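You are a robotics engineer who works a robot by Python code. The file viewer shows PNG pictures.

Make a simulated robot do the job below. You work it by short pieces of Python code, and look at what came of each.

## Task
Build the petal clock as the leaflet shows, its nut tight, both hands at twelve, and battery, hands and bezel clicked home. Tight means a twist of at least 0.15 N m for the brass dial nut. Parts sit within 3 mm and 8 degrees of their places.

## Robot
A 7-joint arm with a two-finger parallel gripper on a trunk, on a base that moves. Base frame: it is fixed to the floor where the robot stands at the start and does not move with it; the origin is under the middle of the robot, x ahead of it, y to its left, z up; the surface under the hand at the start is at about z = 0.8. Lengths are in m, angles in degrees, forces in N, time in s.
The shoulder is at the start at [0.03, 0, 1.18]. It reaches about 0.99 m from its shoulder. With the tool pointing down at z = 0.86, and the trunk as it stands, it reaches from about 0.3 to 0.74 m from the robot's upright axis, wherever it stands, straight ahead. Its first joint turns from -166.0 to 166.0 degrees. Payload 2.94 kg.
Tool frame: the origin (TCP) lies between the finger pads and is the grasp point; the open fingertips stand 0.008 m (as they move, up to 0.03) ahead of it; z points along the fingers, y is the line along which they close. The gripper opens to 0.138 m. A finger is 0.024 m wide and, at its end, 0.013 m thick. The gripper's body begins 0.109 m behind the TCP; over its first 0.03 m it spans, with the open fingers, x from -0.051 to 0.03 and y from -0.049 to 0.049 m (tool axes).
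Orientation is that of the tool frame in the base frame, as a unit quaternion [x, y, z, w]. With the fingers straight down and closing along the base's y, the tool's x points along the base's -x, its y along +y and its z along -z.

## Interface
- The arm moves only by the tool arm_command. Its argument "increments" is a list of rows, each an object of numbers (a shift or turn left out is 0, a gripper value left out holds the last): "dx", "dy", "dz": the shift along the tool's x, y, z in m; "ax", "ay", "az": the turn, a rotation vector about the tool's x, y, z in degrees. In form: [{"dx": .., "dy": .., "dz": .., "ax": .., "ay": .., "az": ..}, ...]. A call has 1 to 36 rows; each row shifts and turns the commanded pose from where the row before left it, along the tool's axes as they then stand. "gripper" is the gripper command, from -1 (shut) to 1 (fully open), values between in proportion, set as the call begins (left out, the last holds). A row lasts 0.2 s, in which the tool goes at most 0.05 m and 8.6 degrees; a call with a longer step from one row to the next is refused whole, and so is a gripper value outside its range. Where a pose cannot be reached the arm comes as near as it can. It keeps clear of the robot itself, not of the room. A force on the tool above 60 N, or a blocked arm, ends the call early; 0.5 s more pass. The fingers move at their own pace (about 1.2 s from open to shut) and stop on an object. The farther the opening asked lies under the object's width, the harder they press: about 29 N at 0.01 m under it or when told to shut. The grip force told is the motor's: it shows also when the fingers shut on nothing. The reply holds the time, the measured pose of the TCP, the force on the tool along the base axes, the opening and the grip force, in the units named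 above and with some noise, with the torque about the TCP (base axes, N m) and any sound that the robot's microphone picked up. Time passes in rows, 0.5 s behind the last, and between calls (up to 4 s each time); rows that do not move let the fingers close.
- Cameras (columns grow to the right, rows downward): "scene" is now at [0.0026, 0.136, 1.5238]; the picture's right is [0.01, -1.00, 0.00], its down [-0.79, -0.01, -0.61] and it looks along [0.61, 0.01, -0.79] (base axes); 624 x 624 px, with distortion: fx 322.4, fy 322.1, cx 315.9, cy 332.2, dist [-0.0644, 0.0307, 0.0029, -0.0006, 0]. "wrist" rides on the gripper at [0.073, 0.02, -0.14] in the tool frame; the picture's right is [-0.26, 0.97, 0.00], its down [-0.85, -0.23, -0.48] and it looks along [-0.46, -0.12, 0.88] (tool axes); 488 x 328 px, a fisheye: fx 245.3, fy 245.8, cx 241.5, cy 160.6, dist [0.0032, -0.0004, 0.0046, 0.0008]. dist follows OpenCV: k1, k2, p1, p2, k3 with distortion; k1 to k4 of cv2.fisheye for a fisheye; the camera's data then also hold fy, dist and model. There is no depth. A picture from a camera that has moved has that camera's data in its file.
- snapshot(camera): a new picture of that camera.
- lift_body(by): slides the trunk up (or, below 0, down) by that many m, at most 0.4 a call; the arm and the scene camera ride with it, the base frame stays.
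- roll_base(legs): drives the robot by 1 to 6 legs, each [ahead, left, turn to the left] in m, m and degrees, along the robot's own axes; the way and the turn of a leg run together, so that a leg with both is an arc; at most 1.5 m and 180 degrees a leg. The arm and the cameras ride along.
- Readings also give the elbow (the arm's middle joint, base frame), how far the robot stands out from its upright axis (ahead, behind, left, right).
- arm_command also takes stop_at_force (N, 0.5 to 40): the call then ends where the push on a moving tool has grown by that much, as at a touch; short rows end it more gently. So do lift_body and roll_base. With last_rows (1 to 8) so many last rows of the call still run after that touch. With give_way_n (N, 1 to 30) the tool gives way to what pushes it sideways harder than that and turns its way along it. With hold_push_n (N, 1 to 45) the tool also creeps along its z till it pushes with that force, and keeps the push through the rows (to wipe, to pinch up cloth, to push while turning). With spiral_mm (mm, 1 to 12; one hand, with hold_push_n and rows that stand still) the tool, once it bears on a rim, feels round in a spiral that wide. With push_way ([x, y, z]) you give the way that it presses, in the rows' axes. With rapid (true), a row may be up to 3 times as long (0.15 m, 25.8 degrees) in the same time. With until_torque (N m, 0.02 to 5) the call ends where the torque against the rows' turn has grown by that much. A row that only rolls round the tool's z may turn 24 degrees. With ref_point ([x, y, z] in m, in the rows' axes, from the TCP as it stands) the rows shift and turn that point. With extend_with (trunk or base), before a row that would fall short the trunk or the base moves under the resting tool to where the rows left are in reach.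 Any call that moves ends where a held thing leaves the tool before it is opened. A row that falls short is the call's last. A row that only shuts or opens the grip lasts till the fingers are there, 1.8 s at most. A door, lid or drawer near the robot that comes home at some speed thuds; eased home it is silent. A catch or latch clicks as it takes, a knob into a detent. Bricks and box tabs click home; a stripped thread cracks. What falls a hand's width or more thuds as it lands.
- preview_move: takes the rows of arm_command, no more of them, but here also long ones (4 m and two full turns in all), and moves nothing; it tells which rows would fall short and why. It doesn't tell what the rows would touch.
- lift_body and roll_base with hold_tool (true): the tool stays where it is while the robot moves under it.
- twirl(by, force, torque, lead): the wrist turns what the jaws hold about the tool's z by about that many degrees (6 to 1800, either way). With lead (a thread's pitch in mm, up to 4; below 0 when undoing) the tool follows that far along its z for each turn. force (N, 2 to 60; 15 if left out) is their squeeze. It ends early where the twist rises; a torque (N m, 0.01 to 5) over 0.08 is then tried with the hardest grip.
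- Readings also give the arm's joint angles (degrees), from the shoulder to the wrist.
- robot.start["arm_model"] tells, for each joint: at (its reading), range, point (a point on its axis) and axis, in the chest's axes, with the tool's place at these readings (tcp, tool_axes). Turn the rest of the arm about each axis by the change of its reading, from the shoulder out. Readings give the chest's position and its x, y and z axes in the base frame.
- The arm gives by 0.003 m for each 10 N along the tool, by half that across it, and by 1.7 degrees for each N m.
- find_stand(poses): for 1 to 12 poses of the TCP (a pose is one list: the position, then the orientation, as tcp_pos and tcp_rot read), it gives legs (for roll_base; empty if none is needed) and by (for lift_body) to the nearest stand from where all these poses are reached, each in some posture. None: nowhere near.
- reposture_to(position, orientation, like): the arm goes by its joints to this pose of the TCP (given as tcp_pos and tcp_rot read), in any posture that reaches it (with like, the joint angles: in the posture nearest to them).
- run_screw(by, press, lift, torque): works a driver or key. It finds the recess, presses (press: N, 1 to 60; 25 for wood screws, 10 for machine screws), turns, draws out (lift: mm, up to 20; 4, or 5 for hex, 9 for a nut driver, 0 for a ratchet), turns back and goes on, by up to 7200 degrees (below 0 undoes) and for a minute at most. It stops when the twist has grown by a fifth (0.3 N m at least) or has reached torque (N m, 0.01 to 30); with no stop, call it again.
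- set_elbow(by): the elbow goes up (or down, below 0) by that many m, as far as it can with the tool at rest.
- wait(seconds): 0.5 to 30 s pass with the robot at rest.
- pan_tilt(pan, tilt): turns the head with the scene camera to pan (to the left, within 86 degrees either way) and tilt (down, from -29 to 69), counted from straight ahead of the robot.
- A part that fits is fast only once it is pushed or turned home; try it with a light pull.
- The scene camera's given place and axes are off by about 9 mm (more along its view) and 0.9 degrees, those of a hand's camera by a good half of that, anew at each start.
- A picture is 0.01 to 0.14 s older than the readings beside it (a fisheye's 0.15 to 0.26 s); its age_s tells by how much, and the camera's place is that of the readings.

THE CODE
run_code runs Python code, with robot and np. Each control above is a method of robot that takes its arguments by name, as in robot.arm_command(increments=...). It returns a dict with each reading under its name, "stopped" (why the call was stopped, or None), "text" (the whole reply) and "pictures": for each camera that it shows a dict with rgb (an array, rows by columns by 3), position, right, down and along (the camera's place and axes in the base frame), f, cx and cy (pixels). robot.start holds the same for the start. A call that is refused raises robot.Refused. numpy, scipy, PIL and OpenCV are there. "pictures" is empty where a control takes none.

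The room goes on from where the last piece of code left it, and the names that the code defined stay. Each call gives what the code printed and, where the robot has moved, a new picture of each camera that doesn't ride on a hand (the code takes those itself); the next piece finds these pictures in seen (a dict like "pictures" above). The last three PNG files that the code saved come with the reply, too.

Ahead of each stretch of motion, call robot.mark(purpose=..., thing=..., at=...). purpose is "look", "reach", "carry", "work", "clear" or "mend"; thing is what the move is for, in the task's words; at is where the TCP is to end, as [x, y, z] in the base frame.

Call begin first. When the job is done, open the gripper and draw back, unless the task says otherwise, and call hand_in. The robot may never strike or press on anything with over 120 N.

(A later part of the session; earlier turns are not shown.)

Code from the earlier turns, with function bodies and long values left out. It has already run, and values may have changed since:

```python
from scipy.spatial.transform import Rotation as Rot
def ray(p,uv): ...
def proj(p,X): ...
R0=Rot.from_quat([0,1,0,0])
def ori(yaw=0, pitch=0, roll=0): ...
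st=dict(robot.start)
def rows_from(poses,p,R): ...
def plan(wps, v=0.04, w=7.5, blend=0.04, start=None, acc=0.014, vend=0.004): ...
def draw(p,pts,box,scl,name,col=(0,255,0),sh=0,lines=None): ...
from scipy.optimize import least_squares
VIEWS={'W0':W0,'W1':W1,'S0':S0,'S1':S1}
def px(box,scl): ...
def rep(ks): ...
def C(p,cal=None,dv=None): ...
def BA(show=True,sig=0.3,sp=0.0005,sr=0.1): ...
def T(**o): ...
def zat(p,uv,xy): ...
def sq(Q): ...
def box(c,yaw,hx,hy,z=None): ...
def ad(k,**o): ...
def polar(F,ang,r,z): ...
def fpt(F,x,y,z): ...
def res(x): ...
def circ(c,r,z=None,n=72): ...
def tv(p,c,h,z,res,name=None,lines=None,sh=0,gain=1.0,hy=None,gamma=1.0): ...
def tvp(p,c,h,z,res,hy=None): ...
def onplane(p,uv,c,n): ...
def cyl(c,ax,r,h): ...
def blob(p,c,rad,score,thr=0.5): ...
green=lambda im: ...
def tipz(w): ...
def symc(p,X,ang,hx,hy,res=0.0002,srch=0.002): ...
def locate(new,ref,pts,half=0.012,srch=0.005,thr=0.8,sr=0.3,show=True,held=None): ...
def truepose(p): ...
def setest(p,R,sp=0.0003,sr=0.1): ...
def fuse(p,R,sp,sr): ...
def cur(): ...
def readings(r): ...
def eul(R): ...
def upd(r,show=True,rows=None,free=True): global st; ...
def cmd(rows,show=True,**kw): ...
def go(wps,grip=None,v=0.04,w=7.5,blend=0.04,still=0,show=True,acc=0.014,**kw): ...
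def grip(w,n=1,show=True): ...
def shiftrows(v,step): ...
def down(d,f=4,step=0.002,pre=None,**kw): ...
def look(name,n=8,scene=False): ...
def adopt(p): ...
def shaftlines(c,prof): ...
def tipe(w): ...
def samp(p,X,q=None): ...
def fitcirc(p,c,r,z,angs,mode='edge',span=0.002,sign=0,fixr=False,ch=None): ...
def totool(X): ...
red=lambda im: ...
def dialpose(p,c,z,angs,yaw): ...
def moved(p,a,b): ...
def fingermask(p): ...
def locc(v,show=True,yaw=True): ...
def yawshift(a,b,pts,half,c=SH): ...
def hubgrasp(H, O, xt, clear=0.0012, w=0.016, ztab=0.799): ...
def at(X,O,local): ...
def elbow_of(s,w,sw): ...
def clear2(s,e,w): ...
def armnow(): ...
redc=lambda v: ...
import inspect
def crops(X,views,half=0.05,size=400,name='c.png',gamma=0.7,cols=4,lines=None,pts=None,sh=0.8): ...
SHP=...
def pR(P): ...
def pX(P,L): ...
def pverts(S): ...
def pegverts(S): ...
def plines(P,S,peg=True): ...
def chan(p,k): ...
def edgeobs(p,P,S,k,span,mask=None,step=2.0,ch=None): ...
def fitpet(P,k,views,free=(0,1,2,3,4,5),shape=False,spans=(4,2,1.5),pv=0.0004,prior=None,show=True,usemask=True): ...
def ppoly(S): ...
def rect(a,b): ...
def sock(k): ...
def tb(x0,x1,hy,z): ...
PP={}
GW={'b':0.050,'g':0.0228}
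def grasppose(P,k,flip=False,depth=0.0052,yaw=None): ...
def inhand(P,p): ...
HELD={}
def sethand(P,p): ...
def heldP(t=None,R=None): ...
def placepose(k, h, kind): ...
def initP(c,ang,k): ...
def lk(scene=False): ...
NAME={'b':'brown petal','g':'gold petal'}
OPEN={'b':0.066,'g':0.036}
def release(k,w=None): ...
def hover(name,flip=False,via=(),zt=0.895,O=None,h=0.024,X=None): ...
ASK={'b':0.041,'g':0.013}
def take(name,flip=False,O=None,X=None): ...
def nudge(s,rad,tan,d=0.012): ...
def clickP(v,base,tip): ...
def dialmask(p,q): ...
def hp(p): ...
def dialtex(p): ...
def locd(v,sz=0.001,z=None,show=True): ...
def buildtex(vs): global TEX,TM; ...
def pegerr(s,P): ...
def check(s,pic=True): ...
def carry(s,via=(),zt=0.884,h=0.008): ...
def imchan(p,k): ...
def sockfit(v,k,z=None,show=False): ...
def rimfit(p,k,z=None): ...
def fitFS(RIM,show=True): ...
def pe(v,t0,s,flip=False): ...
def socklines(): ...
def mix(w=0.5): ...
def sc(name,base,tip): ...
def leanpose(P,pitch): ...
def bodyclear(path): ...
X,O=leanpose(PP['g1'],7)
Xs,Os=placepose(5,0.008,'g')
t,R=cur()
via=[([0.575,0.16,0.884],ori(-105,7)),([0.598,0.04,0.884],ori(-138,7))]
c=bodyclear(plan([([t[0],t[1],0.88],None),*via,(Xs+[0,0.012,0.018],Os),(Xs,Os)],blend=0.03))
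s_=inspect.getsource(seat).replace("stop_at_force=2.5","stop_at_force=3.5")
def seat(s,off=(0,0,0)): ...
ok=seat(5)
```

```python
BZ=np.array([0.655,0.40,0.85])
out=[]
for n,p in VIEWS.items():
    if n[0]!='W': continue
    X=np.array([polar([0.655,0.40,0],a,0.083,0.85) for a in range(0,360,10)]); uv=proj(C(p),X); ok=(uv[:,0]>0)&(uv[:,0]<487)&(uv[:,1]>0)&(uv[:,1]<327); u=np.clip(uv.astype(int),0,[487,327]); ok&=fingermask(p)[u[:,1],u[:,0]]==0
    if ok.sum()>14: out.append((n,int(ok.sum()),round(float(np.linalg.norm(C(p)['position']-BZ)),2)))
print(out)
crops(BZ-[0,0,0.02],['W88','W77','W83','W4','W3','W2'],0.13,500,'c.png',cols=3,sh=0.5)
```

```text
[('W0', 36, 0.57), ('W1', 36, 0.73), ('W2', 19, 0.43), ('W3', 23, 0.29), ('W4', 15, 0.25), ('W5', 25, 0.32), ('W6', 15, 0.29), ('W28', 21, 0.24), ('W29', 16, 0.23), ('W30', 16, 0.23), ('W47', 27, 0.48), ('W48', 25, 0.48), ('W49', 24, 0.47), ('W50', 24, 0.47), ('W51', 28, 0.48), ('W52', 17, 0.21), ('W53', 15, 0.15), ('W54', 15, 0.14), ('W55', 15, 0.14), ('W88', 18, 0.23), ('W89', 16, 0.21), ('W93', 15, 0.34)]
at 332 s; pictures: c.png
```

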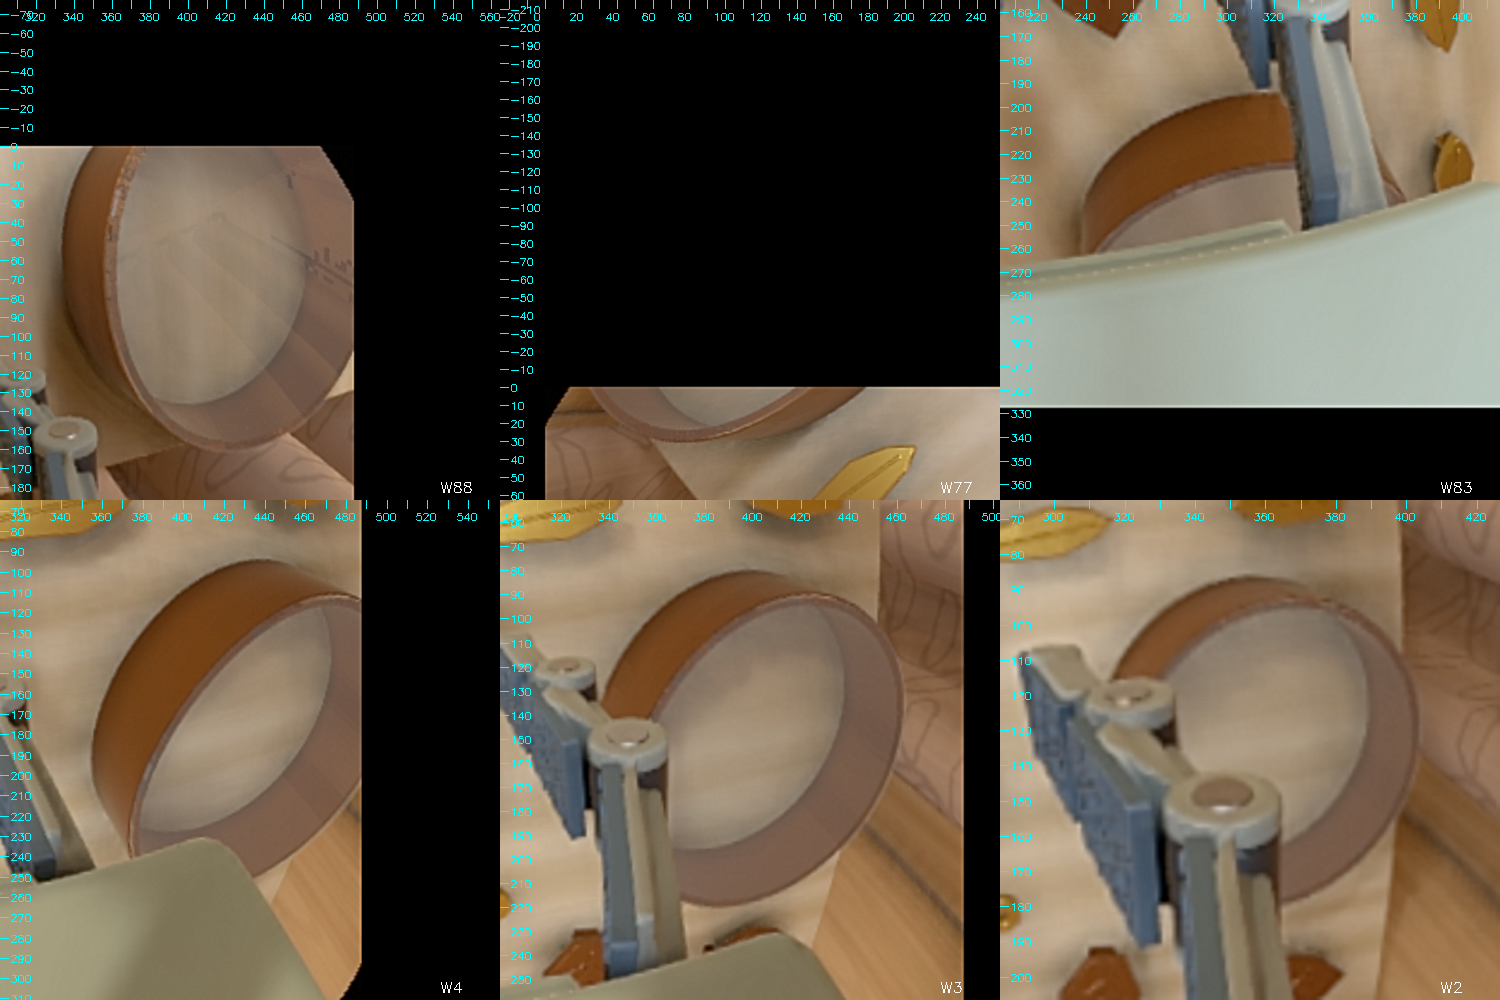

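```python
def cylS(R,h,n=40): a=np.arange(n)*2*np.pi/n; return dict(poly=np.c_[R*np.cos(a),R*np.sin(a)]/np.cos(np.pi/n)**0.67,t=h,peg=[0,1e-4,1e-4,-0.02])
def fitbez(x0,views,free=(0,1,2,3,4),spans=(8,5,3,2),show=True):
    x0=np.array(x0,float); free=list(free); ms={v:fingermask(VIEWS[v]) if v[0]=='W' else None for v in views}
    for sp in spans:
        obs={v:edgeobs(VIEWS[v],[*x0[:3],0,0,0],cylS(x0[3],x0[4]),'b',sp,ms[v],step=5) for v in views}
        def res(d):
            x=x0.copy(); x[free]+=d*1e-3; V=pverts(cylS(x[3],x[4]))+x[:3]; r=[]
            for v,O in obs.items():
                if len(O): X=V[O[:,0].astype(int)]*(1-O[:,2:3])+V[O[:,1].astype(int)]*O[:,2:3]; r.append(((proj(C(VIEWS[v]),X)-O[:,3:5])*O[:,5:7]).sum(1)/0.4)
            return np.concatenate(r)
        f=least_squares(res,np.zeros(len(free)),loss='cauchy'); x0[free]+=f.x*1e-3
    if show: print('bezel',np.round(x0,4),'bottom',round(x0[2]-x0[4],4),[len(o) for o in obs.values()],round(np.median(np.abs(f.fun))*.4,2))
    return x0
def cyllines(x,rs=None):
    a=np.linspace(0,2*np.pi,73); return [np.c_[x[0]+r*np.cos(a),x[1]+r*np.sin(a),np.full(73,z)] for r in (rs or [x[3]]) for z in(x[2],x[2]-x[4])]
vs=['W88','W83','W4','W3','W28','W52','W5','W93','W89']
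BZ=fitbez([0.655,0.40,0.85,0.083,0.05],vs)
crops(BZ[:3]-[0,0,0.02],vs[:6],0.13,500,'c.png',cols=3,sh=0.5,lines=cyllines(BZ))
PP['g3']=fitpet(PP['g3'],'g',['W77'],free=(0,1,3),pv=1e-6,spans=(8,5,3,2,1.5))
PP['g2']=fitpet(PP['g2'],'g',['W4'],free=(0,1,3),pv=1e-6,spans=(8,5,3,2,1.5))
PP['g4']=fitpet(PP['g4'],'g',['W20'],free=(0,1,3),pv=1e-6,spans=(8,5,3,2,1.5))
X,O=grasppose(PP['g3'],'g'); print(X,np.linalg.norm(X[:2]-BZ[:2])-BZ[3], O.inv().apply(BZ[:3]-X))
```

```text
bezel [0.6597 0.4082 0.8433 0.0855 0.0445] bottom 0.7988 [25, 14, 38, 53, 44, 26, 62, 29, 25] 0.25
fit g [0.5454 0.4771 0.815 ] [-99.39   0.     0.  ] n [84] med px 0.09 off  
fit g [0.5242 0.2945 0.815 ] [86.88  0.    0.  ] n [92] med px 0.17 off  
fit g [0.3636 0.4191 0.815 ] [74.96  0.    0.  ] n [65] med px 0.15 off  
[0.5403 0.4465 0.841 ] 0.03987311753559822 [-0.0184  0.124  -0.0023]
at 332 s; pictures: c.png
```

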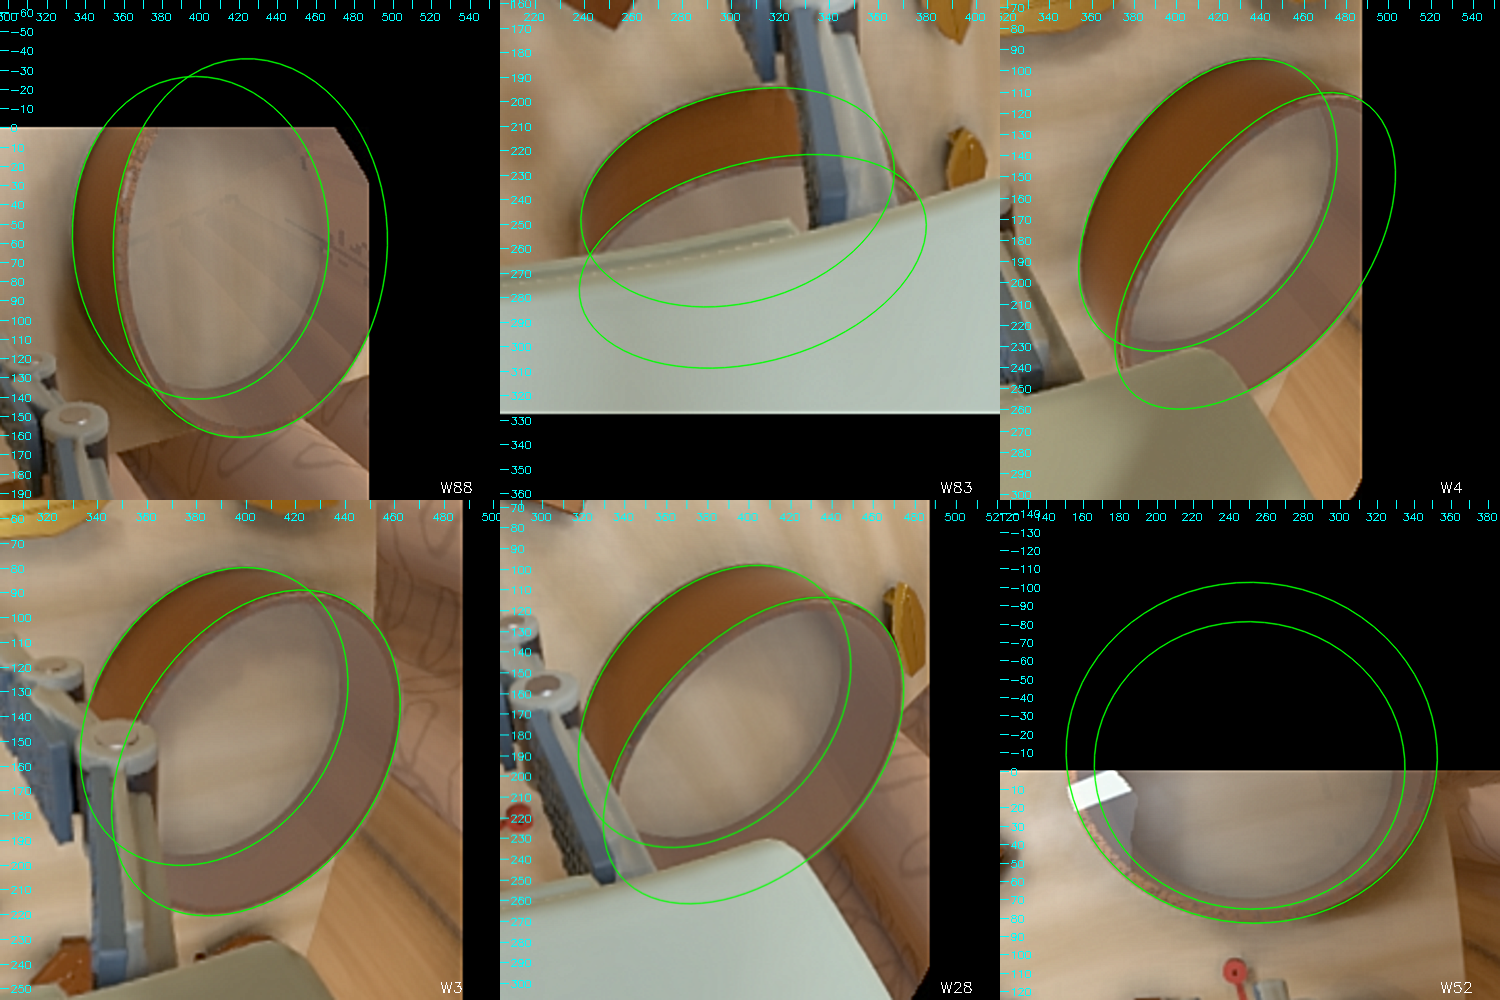

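```python
p=VIEWS['W104']; q=C(p); t,R=truepose(p)
def onx(uv,x0):
    d=R.inv().apply(ray(q,np.array([uv],float))[0]); o=R.inv().apply(q['position']-t); return np.round((o+d*(x0-o[0])/d[0])*1000,1)
draw(dict(q,rgb=np.clip(255*(p['rgbf']/255)**0.7,0,255).astype(np.uint8)),None,(160,95,345,260),7,'c.png',sh=0.8)
print(p['opening'])
for nm,uv in [('tip in',(261,113.5)),('tip out',(277.5,111)),('disc in',(273.5,129.5)),('disc out',(298.5,127)),('disc2 in',(286.5,161)),('disc2 out',(319,156)),('L disc out',(178,153)),('L disc in',(200,145))]:
    print(nm,onx(uv,0.012),onx(uv,0.015))
```

```text
0.035
tip in [12.  18.1 30.3] [15.  18.1 21. ]
tip out [12.  30.2 27.4] [15.  29.6 18.3]
disc in [12.  23.3 -5.6] [ 15.   23.1 -13. ]
disc out [ 12.   37.9 -10.3] [ 15.   36.9 -17.4]
disc2 in [ 12.   24.8 -46. ] [ 15.   24.5 -51.1]
disc2 out [ 12.   39.7 -48. ] [ 15.   38.6 -53.1]
L disc out [ 12.  -38.3  -6.8] [ 15.  -35.3 -14.1]
L disc in [ 12.  -23.9  -2.6] [ 15.  -21.6 -10.2]
at 332 s; pictures: c.png
```

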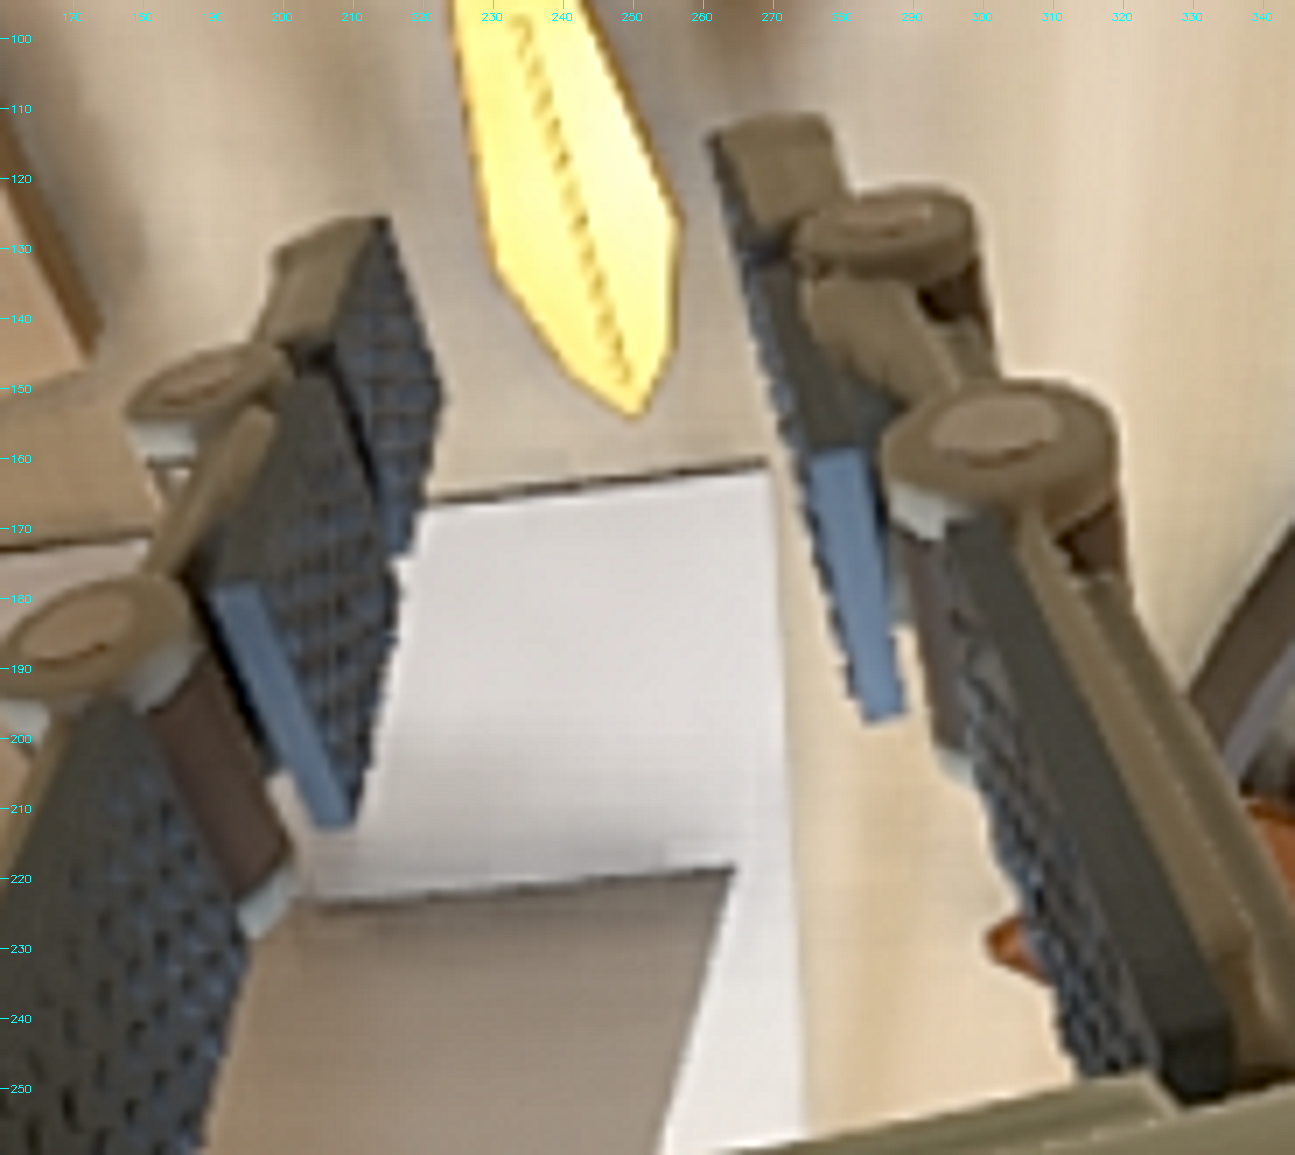

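```python
release('g',0.034)
OPEN['g']=0.031
hover('g3',via=[([0.595,0.12,0.888],ori(-130,3)),([0.515,0.37,0.888],ori(-102))],zt=0.886)
```

```text
t 332.6 est [ 0.5923 -0.0499  0.8494] [-154.96    6.79   -0.15] inn [-1.8 -0.9 -0.3] F [0.01, -0.1, 0.45] T [-0.01, 0.0, -0.01] open 0.0335 g 0.0 |  
t 336.7 est [0.5364 0.4454 0.8654] [-99.35  -0.21  -0.23] inn [-3.9 -1.1  0.4] F [0.27, -0.03, -0.15] T [0.01, 0.0, -0.02] open 0.0309 g 0.0 |  
elbow [0.3419 0.2779 1.3765] swivel 3.9 clear shelf,leaflet [0.101 0.223] q [-28.2, 23.5, 9.7, 115.5, -5.4, 41.4, 140.3]
fit g [0.5454 0.4753 0.8151] [-99.5   0.    0. ] n [67] med px 0.2 off
at 337 s; pictures: scene, c.png
```

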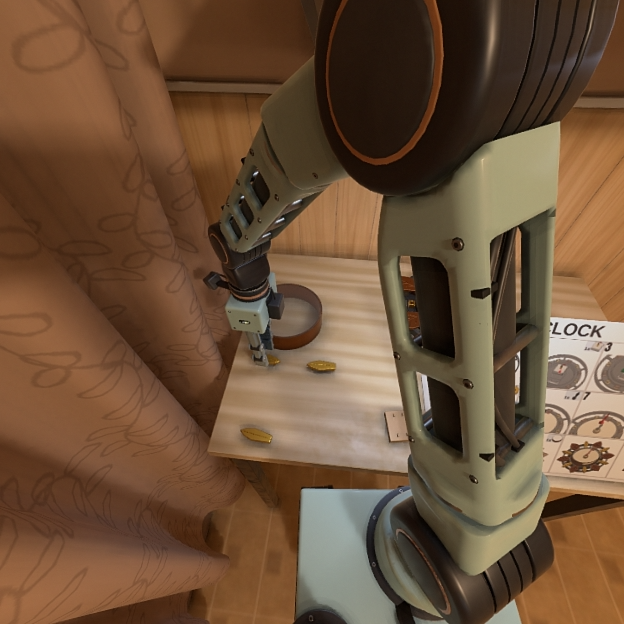

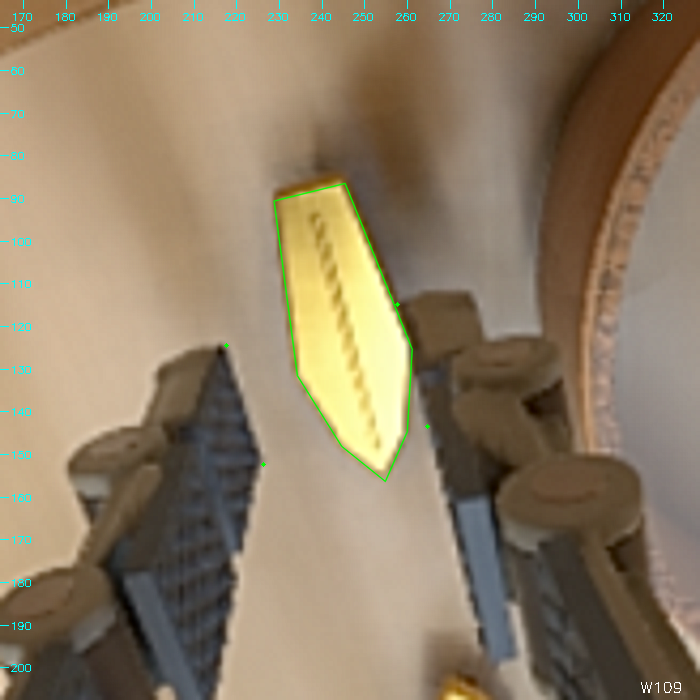

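```python
def take(name,flip=False):
    k=name[0]; P=PP[name]; X,O=grasppose(P,k,flip,depth=0.0055)
    r=go([(X+[0,0,0.013],O),(X,O)],v=0.012,acc=0.008,blend=0.004)
    r=grip(ASK[k],2)
    assert abs(r['opening']-GW[k])<0.003 and r['gripper_force']>15,'no hold'
    n,p=lk(); P=fitpet(P,k,[n],free=(0,1,2,3),pv=1e-6,prior=[1,1,0.0001,100,1,1]); crops(pX(P,[0.03,0,-0.003]),[n],0.05,600,'e.png',cols=1,lines=plines(P,SHP[k],False)); sethand(P,p); print('in hand',inhand(P,p))
    a=(ori(0)*HELD['R']).as_euler('ZYX',degrees=True)[0]; HELD['R']=R0.inv()*Rot.from_euler('z',a,degrees=True)
    HELD['t0']=HELD['t'].copy(); HELD['k']=k
take('g3')
carry(3,via=[([0.535,0.34,0.895],None),([0.635,0.04,0.906],None)],zt=0.89)
```

```text
t 337.9 est [0.5402 0.4443 0.841 ] [-99.41  -0.13  -0.17] inn [-0.1 -0.6  0.3] F [0.0, 0.2, 0.2] T [-0.02, -0.02, 0.03] open 0.0309 g 0.1 |  
t 338.9 est [0.5402 0.4443 0.841 ] [-99.41  -0.13  -0.17] inn [-0.  -0.5 -0.3] F [0.08, 0.03, -0.13] T [-0.04, 0.02, 0.02] open 0.0244 g 28.8 |  
fit g [0.545  0.4759 0.8151] [-99.12   0.     0.  ] n [73] med px 0.29 off  
in hand (array([31.86, -0.32, 25.94]), array([-0.17, -0.13, -0.29]))
t 343.5 est [ 0.6921 -0.1224  0.87  ] [-95.34   0.35   0.1 ] inn [1.5 0.6 4.5] F [0.15, -0.01, -0.48] T [0.01, -0.02, 0.02] open 0.0244 g 28.9 |  
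elbow [0.431  0.0558 1.2955] swivel -3.6 clear shelf,leaflet [0.047 0.14 ] q [28.5, 44.1, -5.1, 77.5, 3.8, 58.3, 61.0]
locd W111 3610 ncc 0.99 shift [ 1.38  0.65 -0.21 -0.06] -> [ 0.6934 -0.1218  0.8698] [-95.4    0.35   0.1 ]
fit g [ 0.6959 -0.0906  0.8425] [-94.93  -0.35   0.09] n [72] med px 0.22 off  
in hand (array([31.43, -0.49, 27.1 ]), array([-0.  ,  0.  , -0.47])) peg [-1.4  2.7 25.6] [-1.   2.6 24.4]
at 344 s; pictures: scene, e.png, c.png
```

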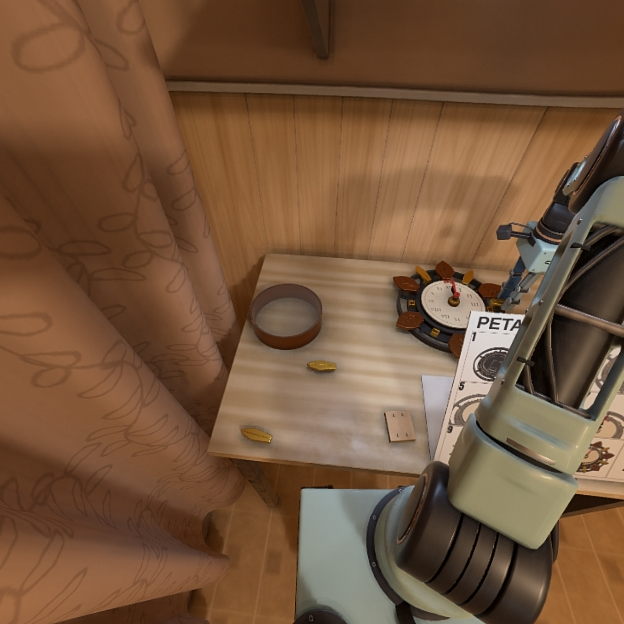

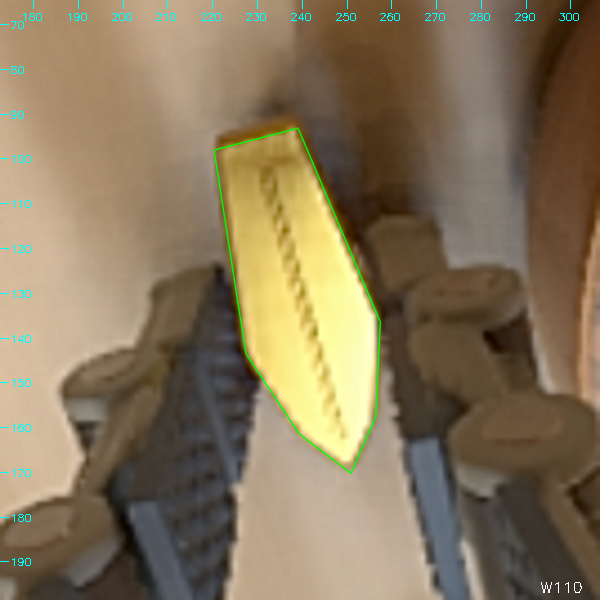

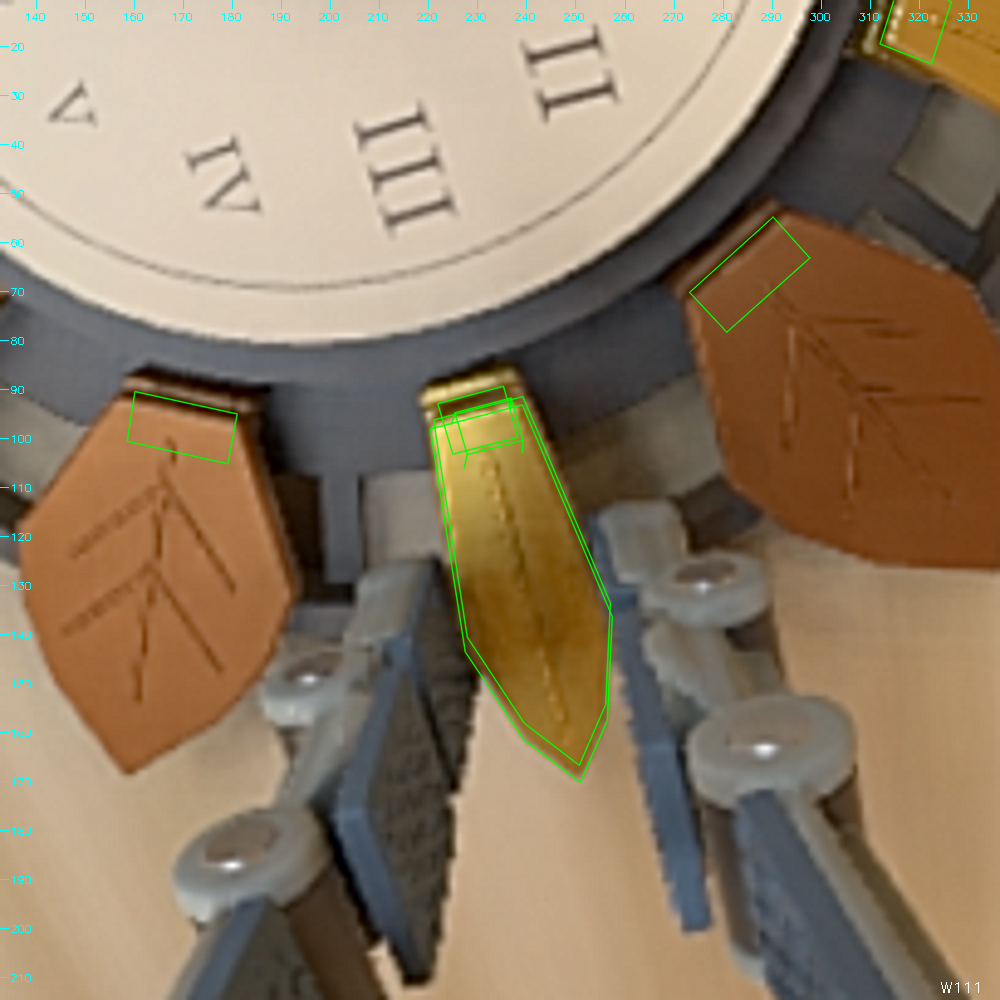

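```python
cmd([dict(dx=0)]*2)
n,p=lk(); locd(n); adopt(p); print(pegerr(3,heldP()))
ok=seat(3); print(ok)
```

```text
t 344.0 est [ 0.6934 -0.1218  0.8698] [-95.4    0.35   0.1 ] inn [-1.3 -0.7  0. ] F [0.08, 0.15, -0.12] T [-0.04, 0.0, 0.02] open 0.0244 g 28.6 |  
locd W112 3667 ncc 0.99 shift [ 0.07 -0.04 -0.11 -0.02] -> [ 0.6934 -0.1218  0.8697] [-95.42   0.35   0.1 ]
[-1.4  2.8 25.5]
corr [ -2.85  -1.28 -10.15]
locd W113 3488 ncc 0.99 shift [ 0.83 -0.46 -0.33 -0.07] -> [ 0.6908 -0.124   0.859 ] [-95.44  -0.09   0.03]
peg [ 0.9  0.4 15.1]
stopped in row 6: th [0.4, -3.0, -1.1] [-0.15, 0.01, -0.03] [0.6886, -0.1236, 0.8537]
locd W114 3415 ncc 0.99 shift [ 1.32  0.77  0.11 -0.07] -> [ 0.6898 -0.1231  0.8543] [-95.46   0.31   0.17]
top z 0.8282 0.8273 peg rad/tan mm [ 0.2 -0.6] [ 0.7 -0.7] yaw err 0.1
False
at 347 s; pictures: scene, d.png
```

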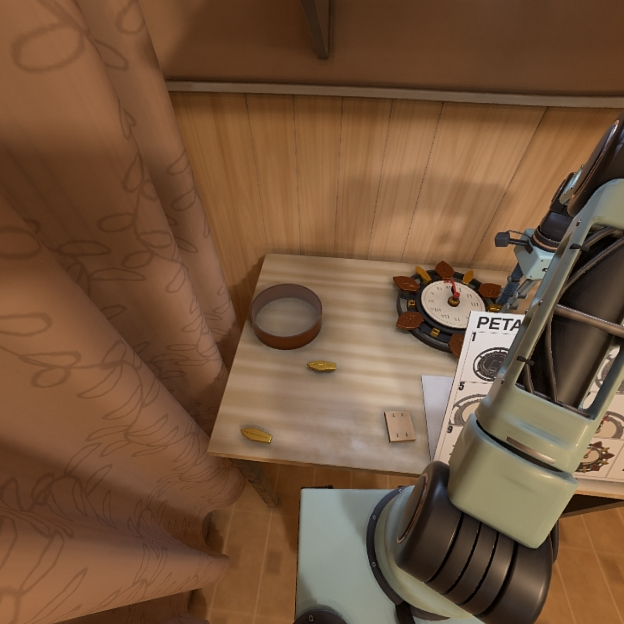

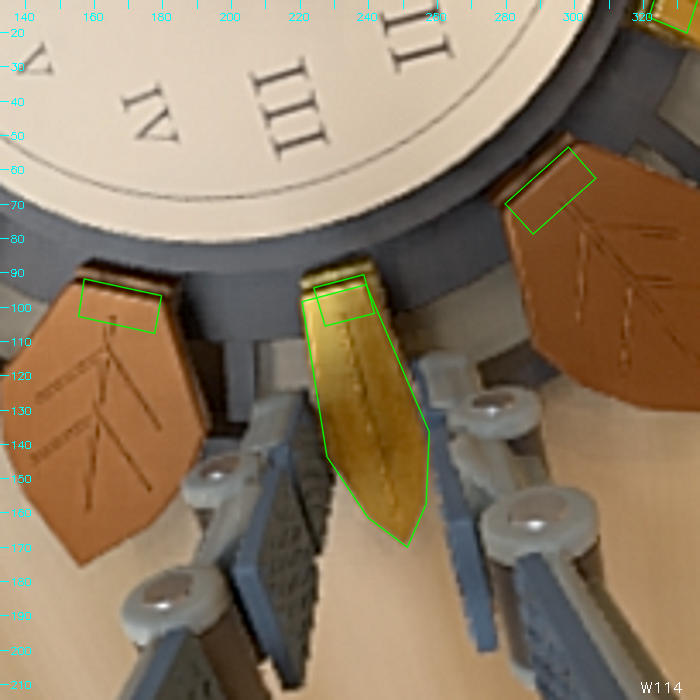

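```python
def ease(s):
    F=np.array(st['ft_force'])*[1,1,0]; v=np.clip(F*0.00025,-0.0009,0.0009)+[0,0,-0.0005]; d=heldP()[2]-0.824+0.0035
    r=cmd(shiftrows(v,0.002)+shiftrows([0,0,-d],0.0015),stop_at_force=4,show=False); print(r['stopped'] and r['stopped'][:20],r['ft_force'],r['torque'],r['tcp_pos'])
    return check(s)
print(ease(3))
```

```text
stopped in row 7: th [0.2, 0.6, 0.4] [-0.03, -0.05, -0.04] [0.689, -0.125, 0.8488]
locd W115 3362 ncc 0.99 shift [ 1.26  1.38  0.23 -0.13] -> [ 0.6899 -0.1232  0.8497] [-95.43   0.13   0.08]
top z 0.8237 0.8227 peg rad/tan mm [ 0.3 -0.6] [ 0.8 -0.6] yaw err 0.1
True
at 349 s; pictures: scene, d.png
```

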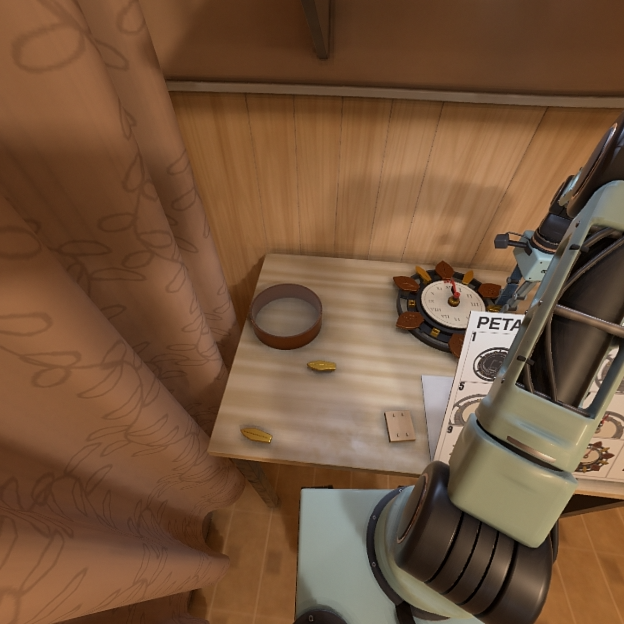

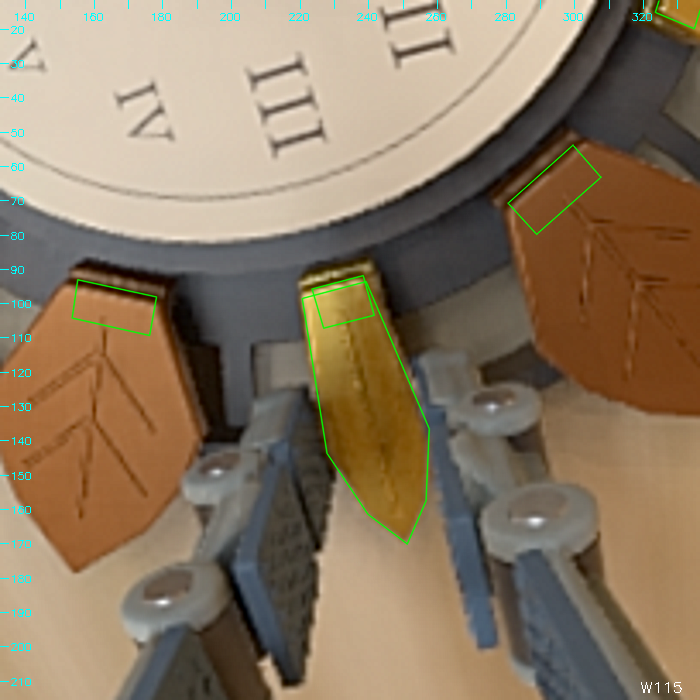

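```python
SHP['g']['peg'][0]=0.0047; OPEN['g']=0.035
X,O=grasppose(PP['g4'],'g'); t,R=cur()
via=[([0.645,0.04,0.905],ori(-52)),([0.585,0.24,0.895],ori(0))]
wps=[([t[0],t[1],0.89],None),*via,(X+[0.015,-0.012,0.039],O),(X+[0,0,0.024],O),(X,O)]
c=bodyclear(plan(wps)); print(X,c,len(plan(wps)))
txt=robot.preview_move(increments=rows_from(plan(wps,v=0.048,w=8.4),t,R)[:36])['text']; print(txt)
if 'every row' in txt and c>0.02:
    release('g',0.034)
    hover('g4',via=via,zt=0.89)
```

```text
[0.3716 0.4491 0.841 ] 0.085 29
every row is in reach
t 349.6 est [ 0.6899 -0.1232  0.8497] [-95.43   0.13   0.08] inn [-1.  -1.2  0.1] F [0.13, -0.12, 0.19] T [0.03, 0.01, 0.03] open 0.0337 g 0.2 |  
t 355.7 est [0.3675 0.4467 0.8669] [75.28  0.28  0.12] inn [-4.1 -2.4  1.9] F [0.0, 0.05, -0.43] T [-0.04, 0.0, -0.02] open 0.0347 g 0.0 |  
elbow [0.2783 0.2335 1.4062] swivel 8.7 clear shelf,leaflet [0.176 0.235] q [-11.1, 12.2, 47.3, 137.7, -15.5, 34.7, -4.9]
fit g [0.3645 0.4194 0.8138] [75.37  0.    0.  ] n [77] med px 0.1 off
at 356 s; pictures: scene, c.png
```

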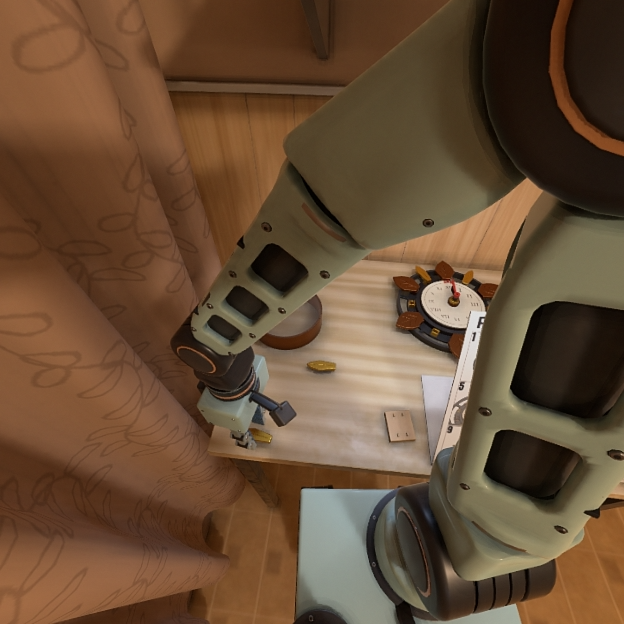

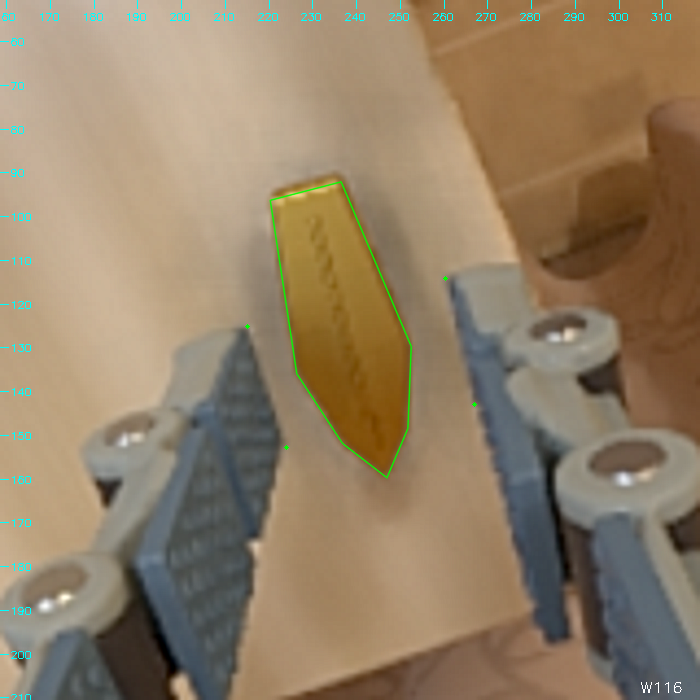

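```python
take('g4')
Xs,Os=placepose(7,0.008,'g'); t,R=cur(); via=[([0.565,0.24,0.884],ori(122))]
c=bodyclear(plan([([t[0],t[1],0.88],None),*via,(Xs+[0,0.012,0.018],Os),(Xs,Os)],blend=0.03)); print(c)
assert c>0.015
carry(7,via=via,zt=0.88)
mix(); e=pegerr(7,heldP())
if np.linalg.norm(e[:2])<5 and e[2]>19:
    ok=seat(7); print(ok)
```

```text
t 356.9 est [0.3726 0.4495 0.8383] [75.3  -0.09  0.04] inn [ 0.5  0.3 -2.1] F [0.1, -0.2, -0.4] T [-0.03, -0.03, 0.0] open 0.0347 g 0.0 |  
t 357.9 est [0.3726 0.4495 0.8383] [75.3  -0.09  0.04] inn [ 0.7 -0.4 -0.3] F [-0.03, -0.43, 0.76] T [0.01, -0.02, 0.0] open 0.0238 g 28.8 |  
fit g [0.3638 0.4197 0.8138] [73.6  0.   0. ] n [62] med px 0.14 off  
in hand (array([31.06,  0.88, 24.59]), array([ 0.04, -0.1 ,  1.7 ]))
0.0545
t 361.6 est [0.601  0.0723 0.8647] [146.55   0.07  -0.23] inn [1.6 0.2 0.8] F [0.02, -0.2, -0.2] T [0.01, -0.03, 0.01] open 0.0238 g 29.1 |  
elbow [0.331  0.0496 1.3598] swivel 20.0 clear shelf,leaflet [0.081 0.097] q [51.3, 29.2, 42.6, 116.0, -27.4, 45.1, -139.1]
locd W118 3680 ncc 0.97 shift [ 1.25  0.21  0.1  -0.04] -> [0.6023 0.0725 0.8648] [146.51   0.07  -0.23]
fit g [0.6271 0.0559 0.8379] [145.36  -0.07  -0.22] n [60] med px 0.17 off  
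in hand (array([29.88,  0.31, 26.88]), array([-0.  , -0.  ,  1.15])) peg [-1.7 -1.7 22.1] [-0.5 -2.2 19.8]
corr [-2.31 -0.34 -6.65]
locd W119 3636 ncc 0.97 shift [-0.83 -0.66  0.12  0.13] -> [0.5984 0.0713 0.8584] [146.93  -0.08   0.08]
peg [ 0.8  1.5 15.8]
stopped in row 8: th [-1.2, -0.6, 0.1] [-0.02, 0.01, -0.07] [0.5996, 0.0724, 0.8486]
locd W120 3604 ncc 0.96 shift [ 1.4   0.36  0.17 -0.09] -> [0.6007 0.0726 0.8495] [146.86  -0.12   0.19]
top z 0.825 0.8228 peg rad/tan mm [-0.4 -0.8] [ 1.  -1.3] yaw err 0.9
True
at 365 s; pictures: scene, e.png, c.png, d.png
```

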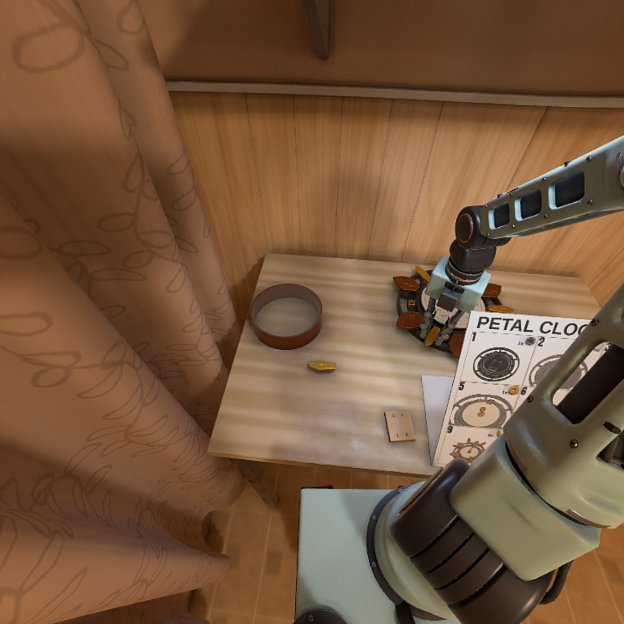

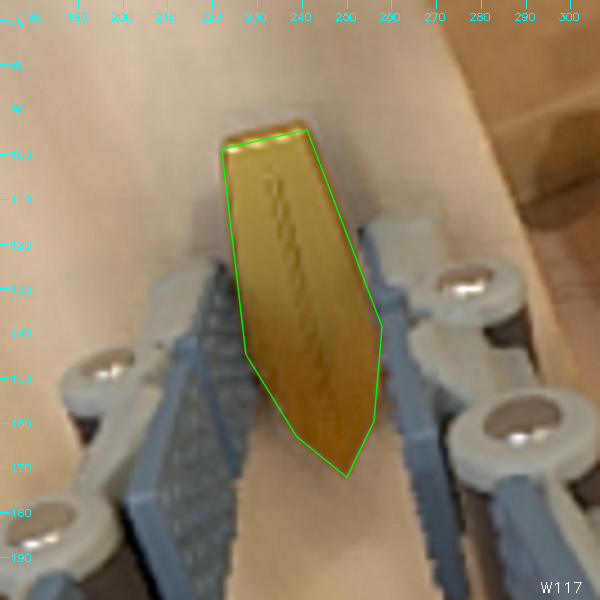

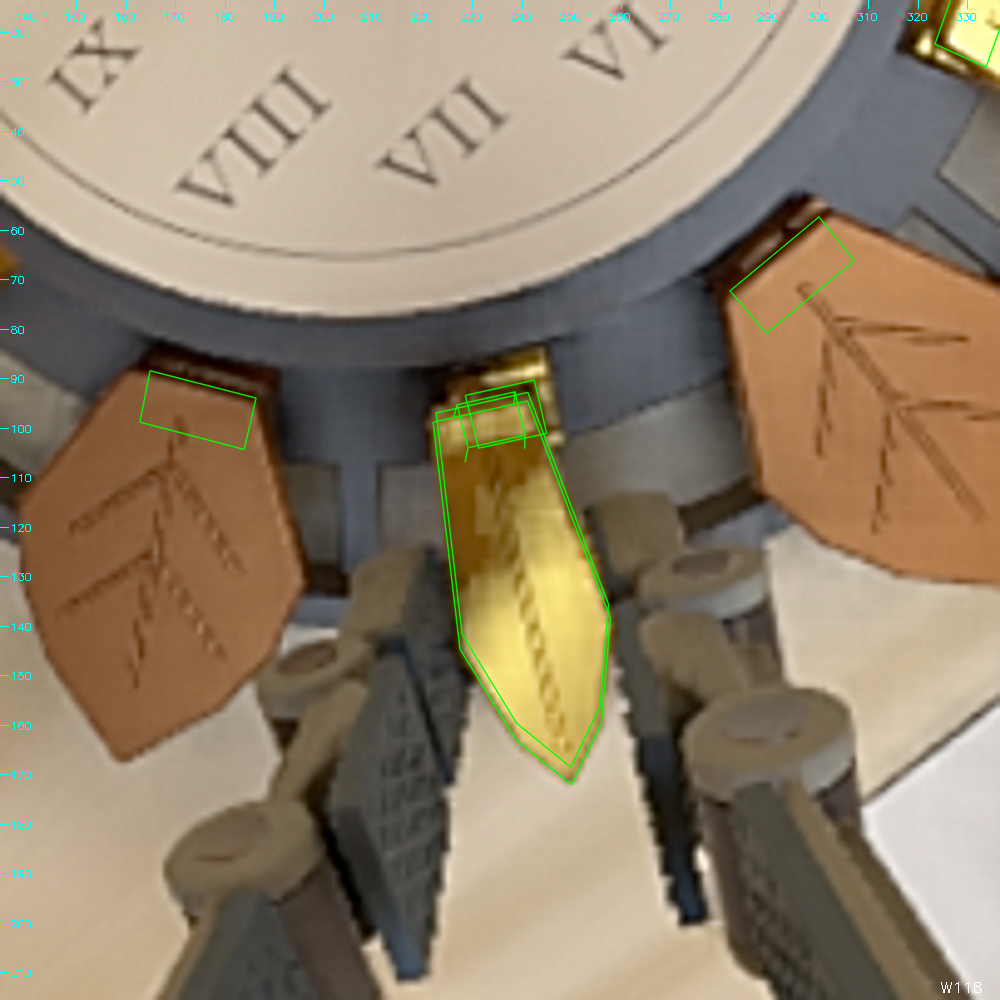

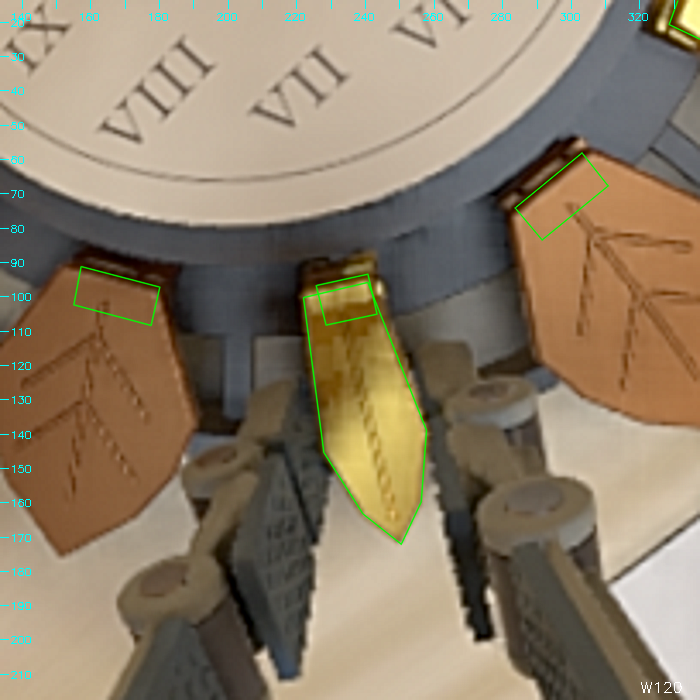

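```python
release('g',0.034)
hover('g2',via=[([0.575,0.21,0.885],ori(112))],zt=0.885)
```

```text
t 365.1 est [0.6007 0.0726 0.8495] [146.86  -0.12   0.19] inn [-0.9  1.6  0. ] F [-0.48, -1.0, 0.43] T [-0.04, -0.02, 0.01] open 0.0335 g 0.0 |  
t 368.2 est [0.5248 0.3258 0.8637] [87.01  0.04  0.18] inn [-1.9  0.5 -2.2] F [0.04, -0.38, 0.19] T [0.0, -0.01, -0.01] open 0.0348 g 0.1 |  
elbow [0.3294 0.1844 1.3949] swivel 10.9 clear shelf,leaflet [0.097 0.18 ] q [10.9, 18.4, 36.6, 128.7, -17.6, 37.8, -48.8]
fit g [0.525  0.2953 0.8132] [86.53  0.    0.  ] n [78] med px 0.17 off
at 368 s; pictures: scene, c.png
```

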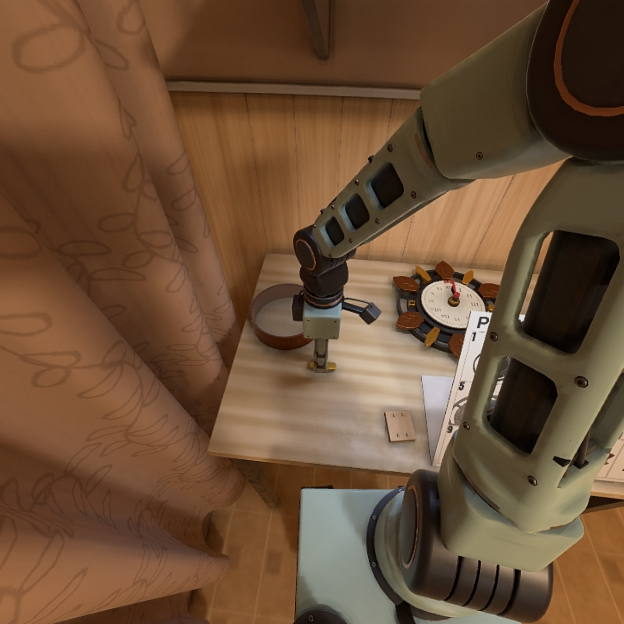

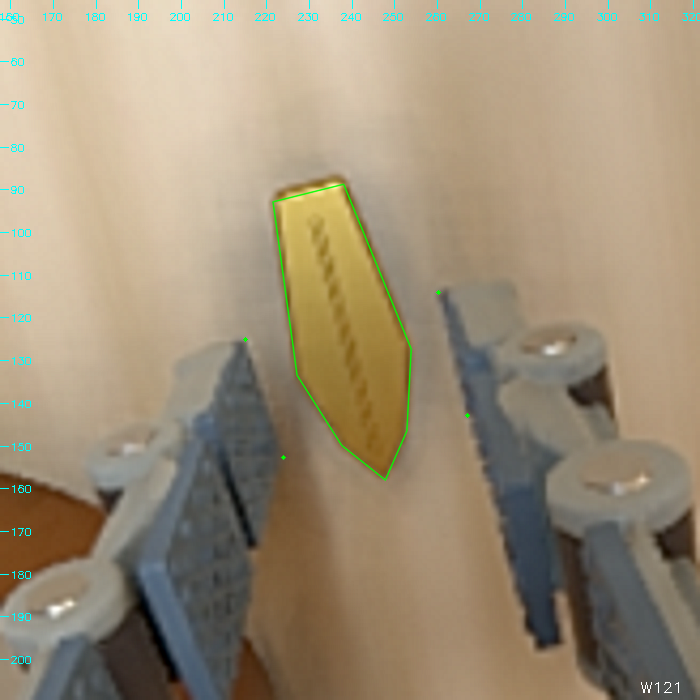

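```python
P=PP['g2'].copy(); P[2]=0.8145; PP['g2']=fitpet(P,'g',['W121'],free=(0,1,3),pv=1e-6)
take('g2')
carry(9,zt=0.88)
mix(); e=pegerr(9,heldP())
if np.linalg.norm(e[:2])<5 and e[2]>18.5:
    ok=seat(9); print(ok)
```

```text
fit g [0.5248 0.2949 0.8145] [86.5  0.   0. ] n [78] med px 0.21 off  
t 369.3 est [0.5269 0.3258 0.8407] [86.59  0.03 -0.11] inn [ 0.5 -0.1  1.1] F [0.9, -0.3, 0.6] T [0.0, -0.04, 0.01] open 0.0348 g 0.0 |  
t 370.3 est [0.5269 0.3258 0.8407] [86.59  0.03 -0.11] inn [ 0.3 -0.1  0.6] F [-0.16, 0.18, 0.03] T [0.03, -0.05, 0.0] open 0.024 g 28.3 |  
fit g [0.5246 0.2943 0.8145] [85.75  0.    0.  ] n [68] med px 0.22 off  
in hand (array([31.58,  0.51, 26.21]), array([-0.11,  0.03,  0.85]))
t 373.2 est [0.712  0.1242 0.8661] [85.63 -0.12  0.05] inn [-0.8 -1.2  0.6] F [0.3, 0.09, -0.64] T [-0.01, -0.01, 0.01] open 0.024 g 28.1 |  
elbow [0.4124 0.0897 1.3229] swivel 17.7 clear shelf,leaflet [0.045 0.146] q [28.4, 38.4, 29.6, 94.5, -22.7, 53.2, -76.1]
locd W123 3126 ncc 0.96 shift [ 0.74 -0.21  0.41  0.03] -> [0.7127 0.124  0.8666] [85.66 -0.12  0.05]
fit g [0.7104 0.0932 0.8385] [85.31  0.12  0.04] n [65] med px 0.16 off  
in hand (array([30.8 , -0.04, 28.09]), array([0.  , 0.  , 0.36])) peg [-1.  -0.2 22.3] [-0.2 -0.7 20.5]
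corr [-0.49  0.6  -5.84]
locd W124 3070 ncc 0.96 shift [ 0.46  0.5   0.   -0.02] -> [0.7125 0.1251 0.8606] [85.66 -0.06  0.05]
peg [ 0.5 -0.2 15.4]
stopped in row 8: th [1.2, -0.9, 0.7] [0.0, -0.08, 0.03] [0.7117, 0.1245, 0.85]
locd W125 3009 ncc 0.95 shift [ 1.12  0.19  0.79 -0.01] -> [0.7124 0.125  0.8507] [85.74 -0.14 -0.27]
top z 0.8236 0.8236 peg rad/tan mm [ 0.4 -0.2] [ 0.5 -0.2] yaw err 0.2
True
at 376 s; pictures: scene, e.png, c.png, d.png
```

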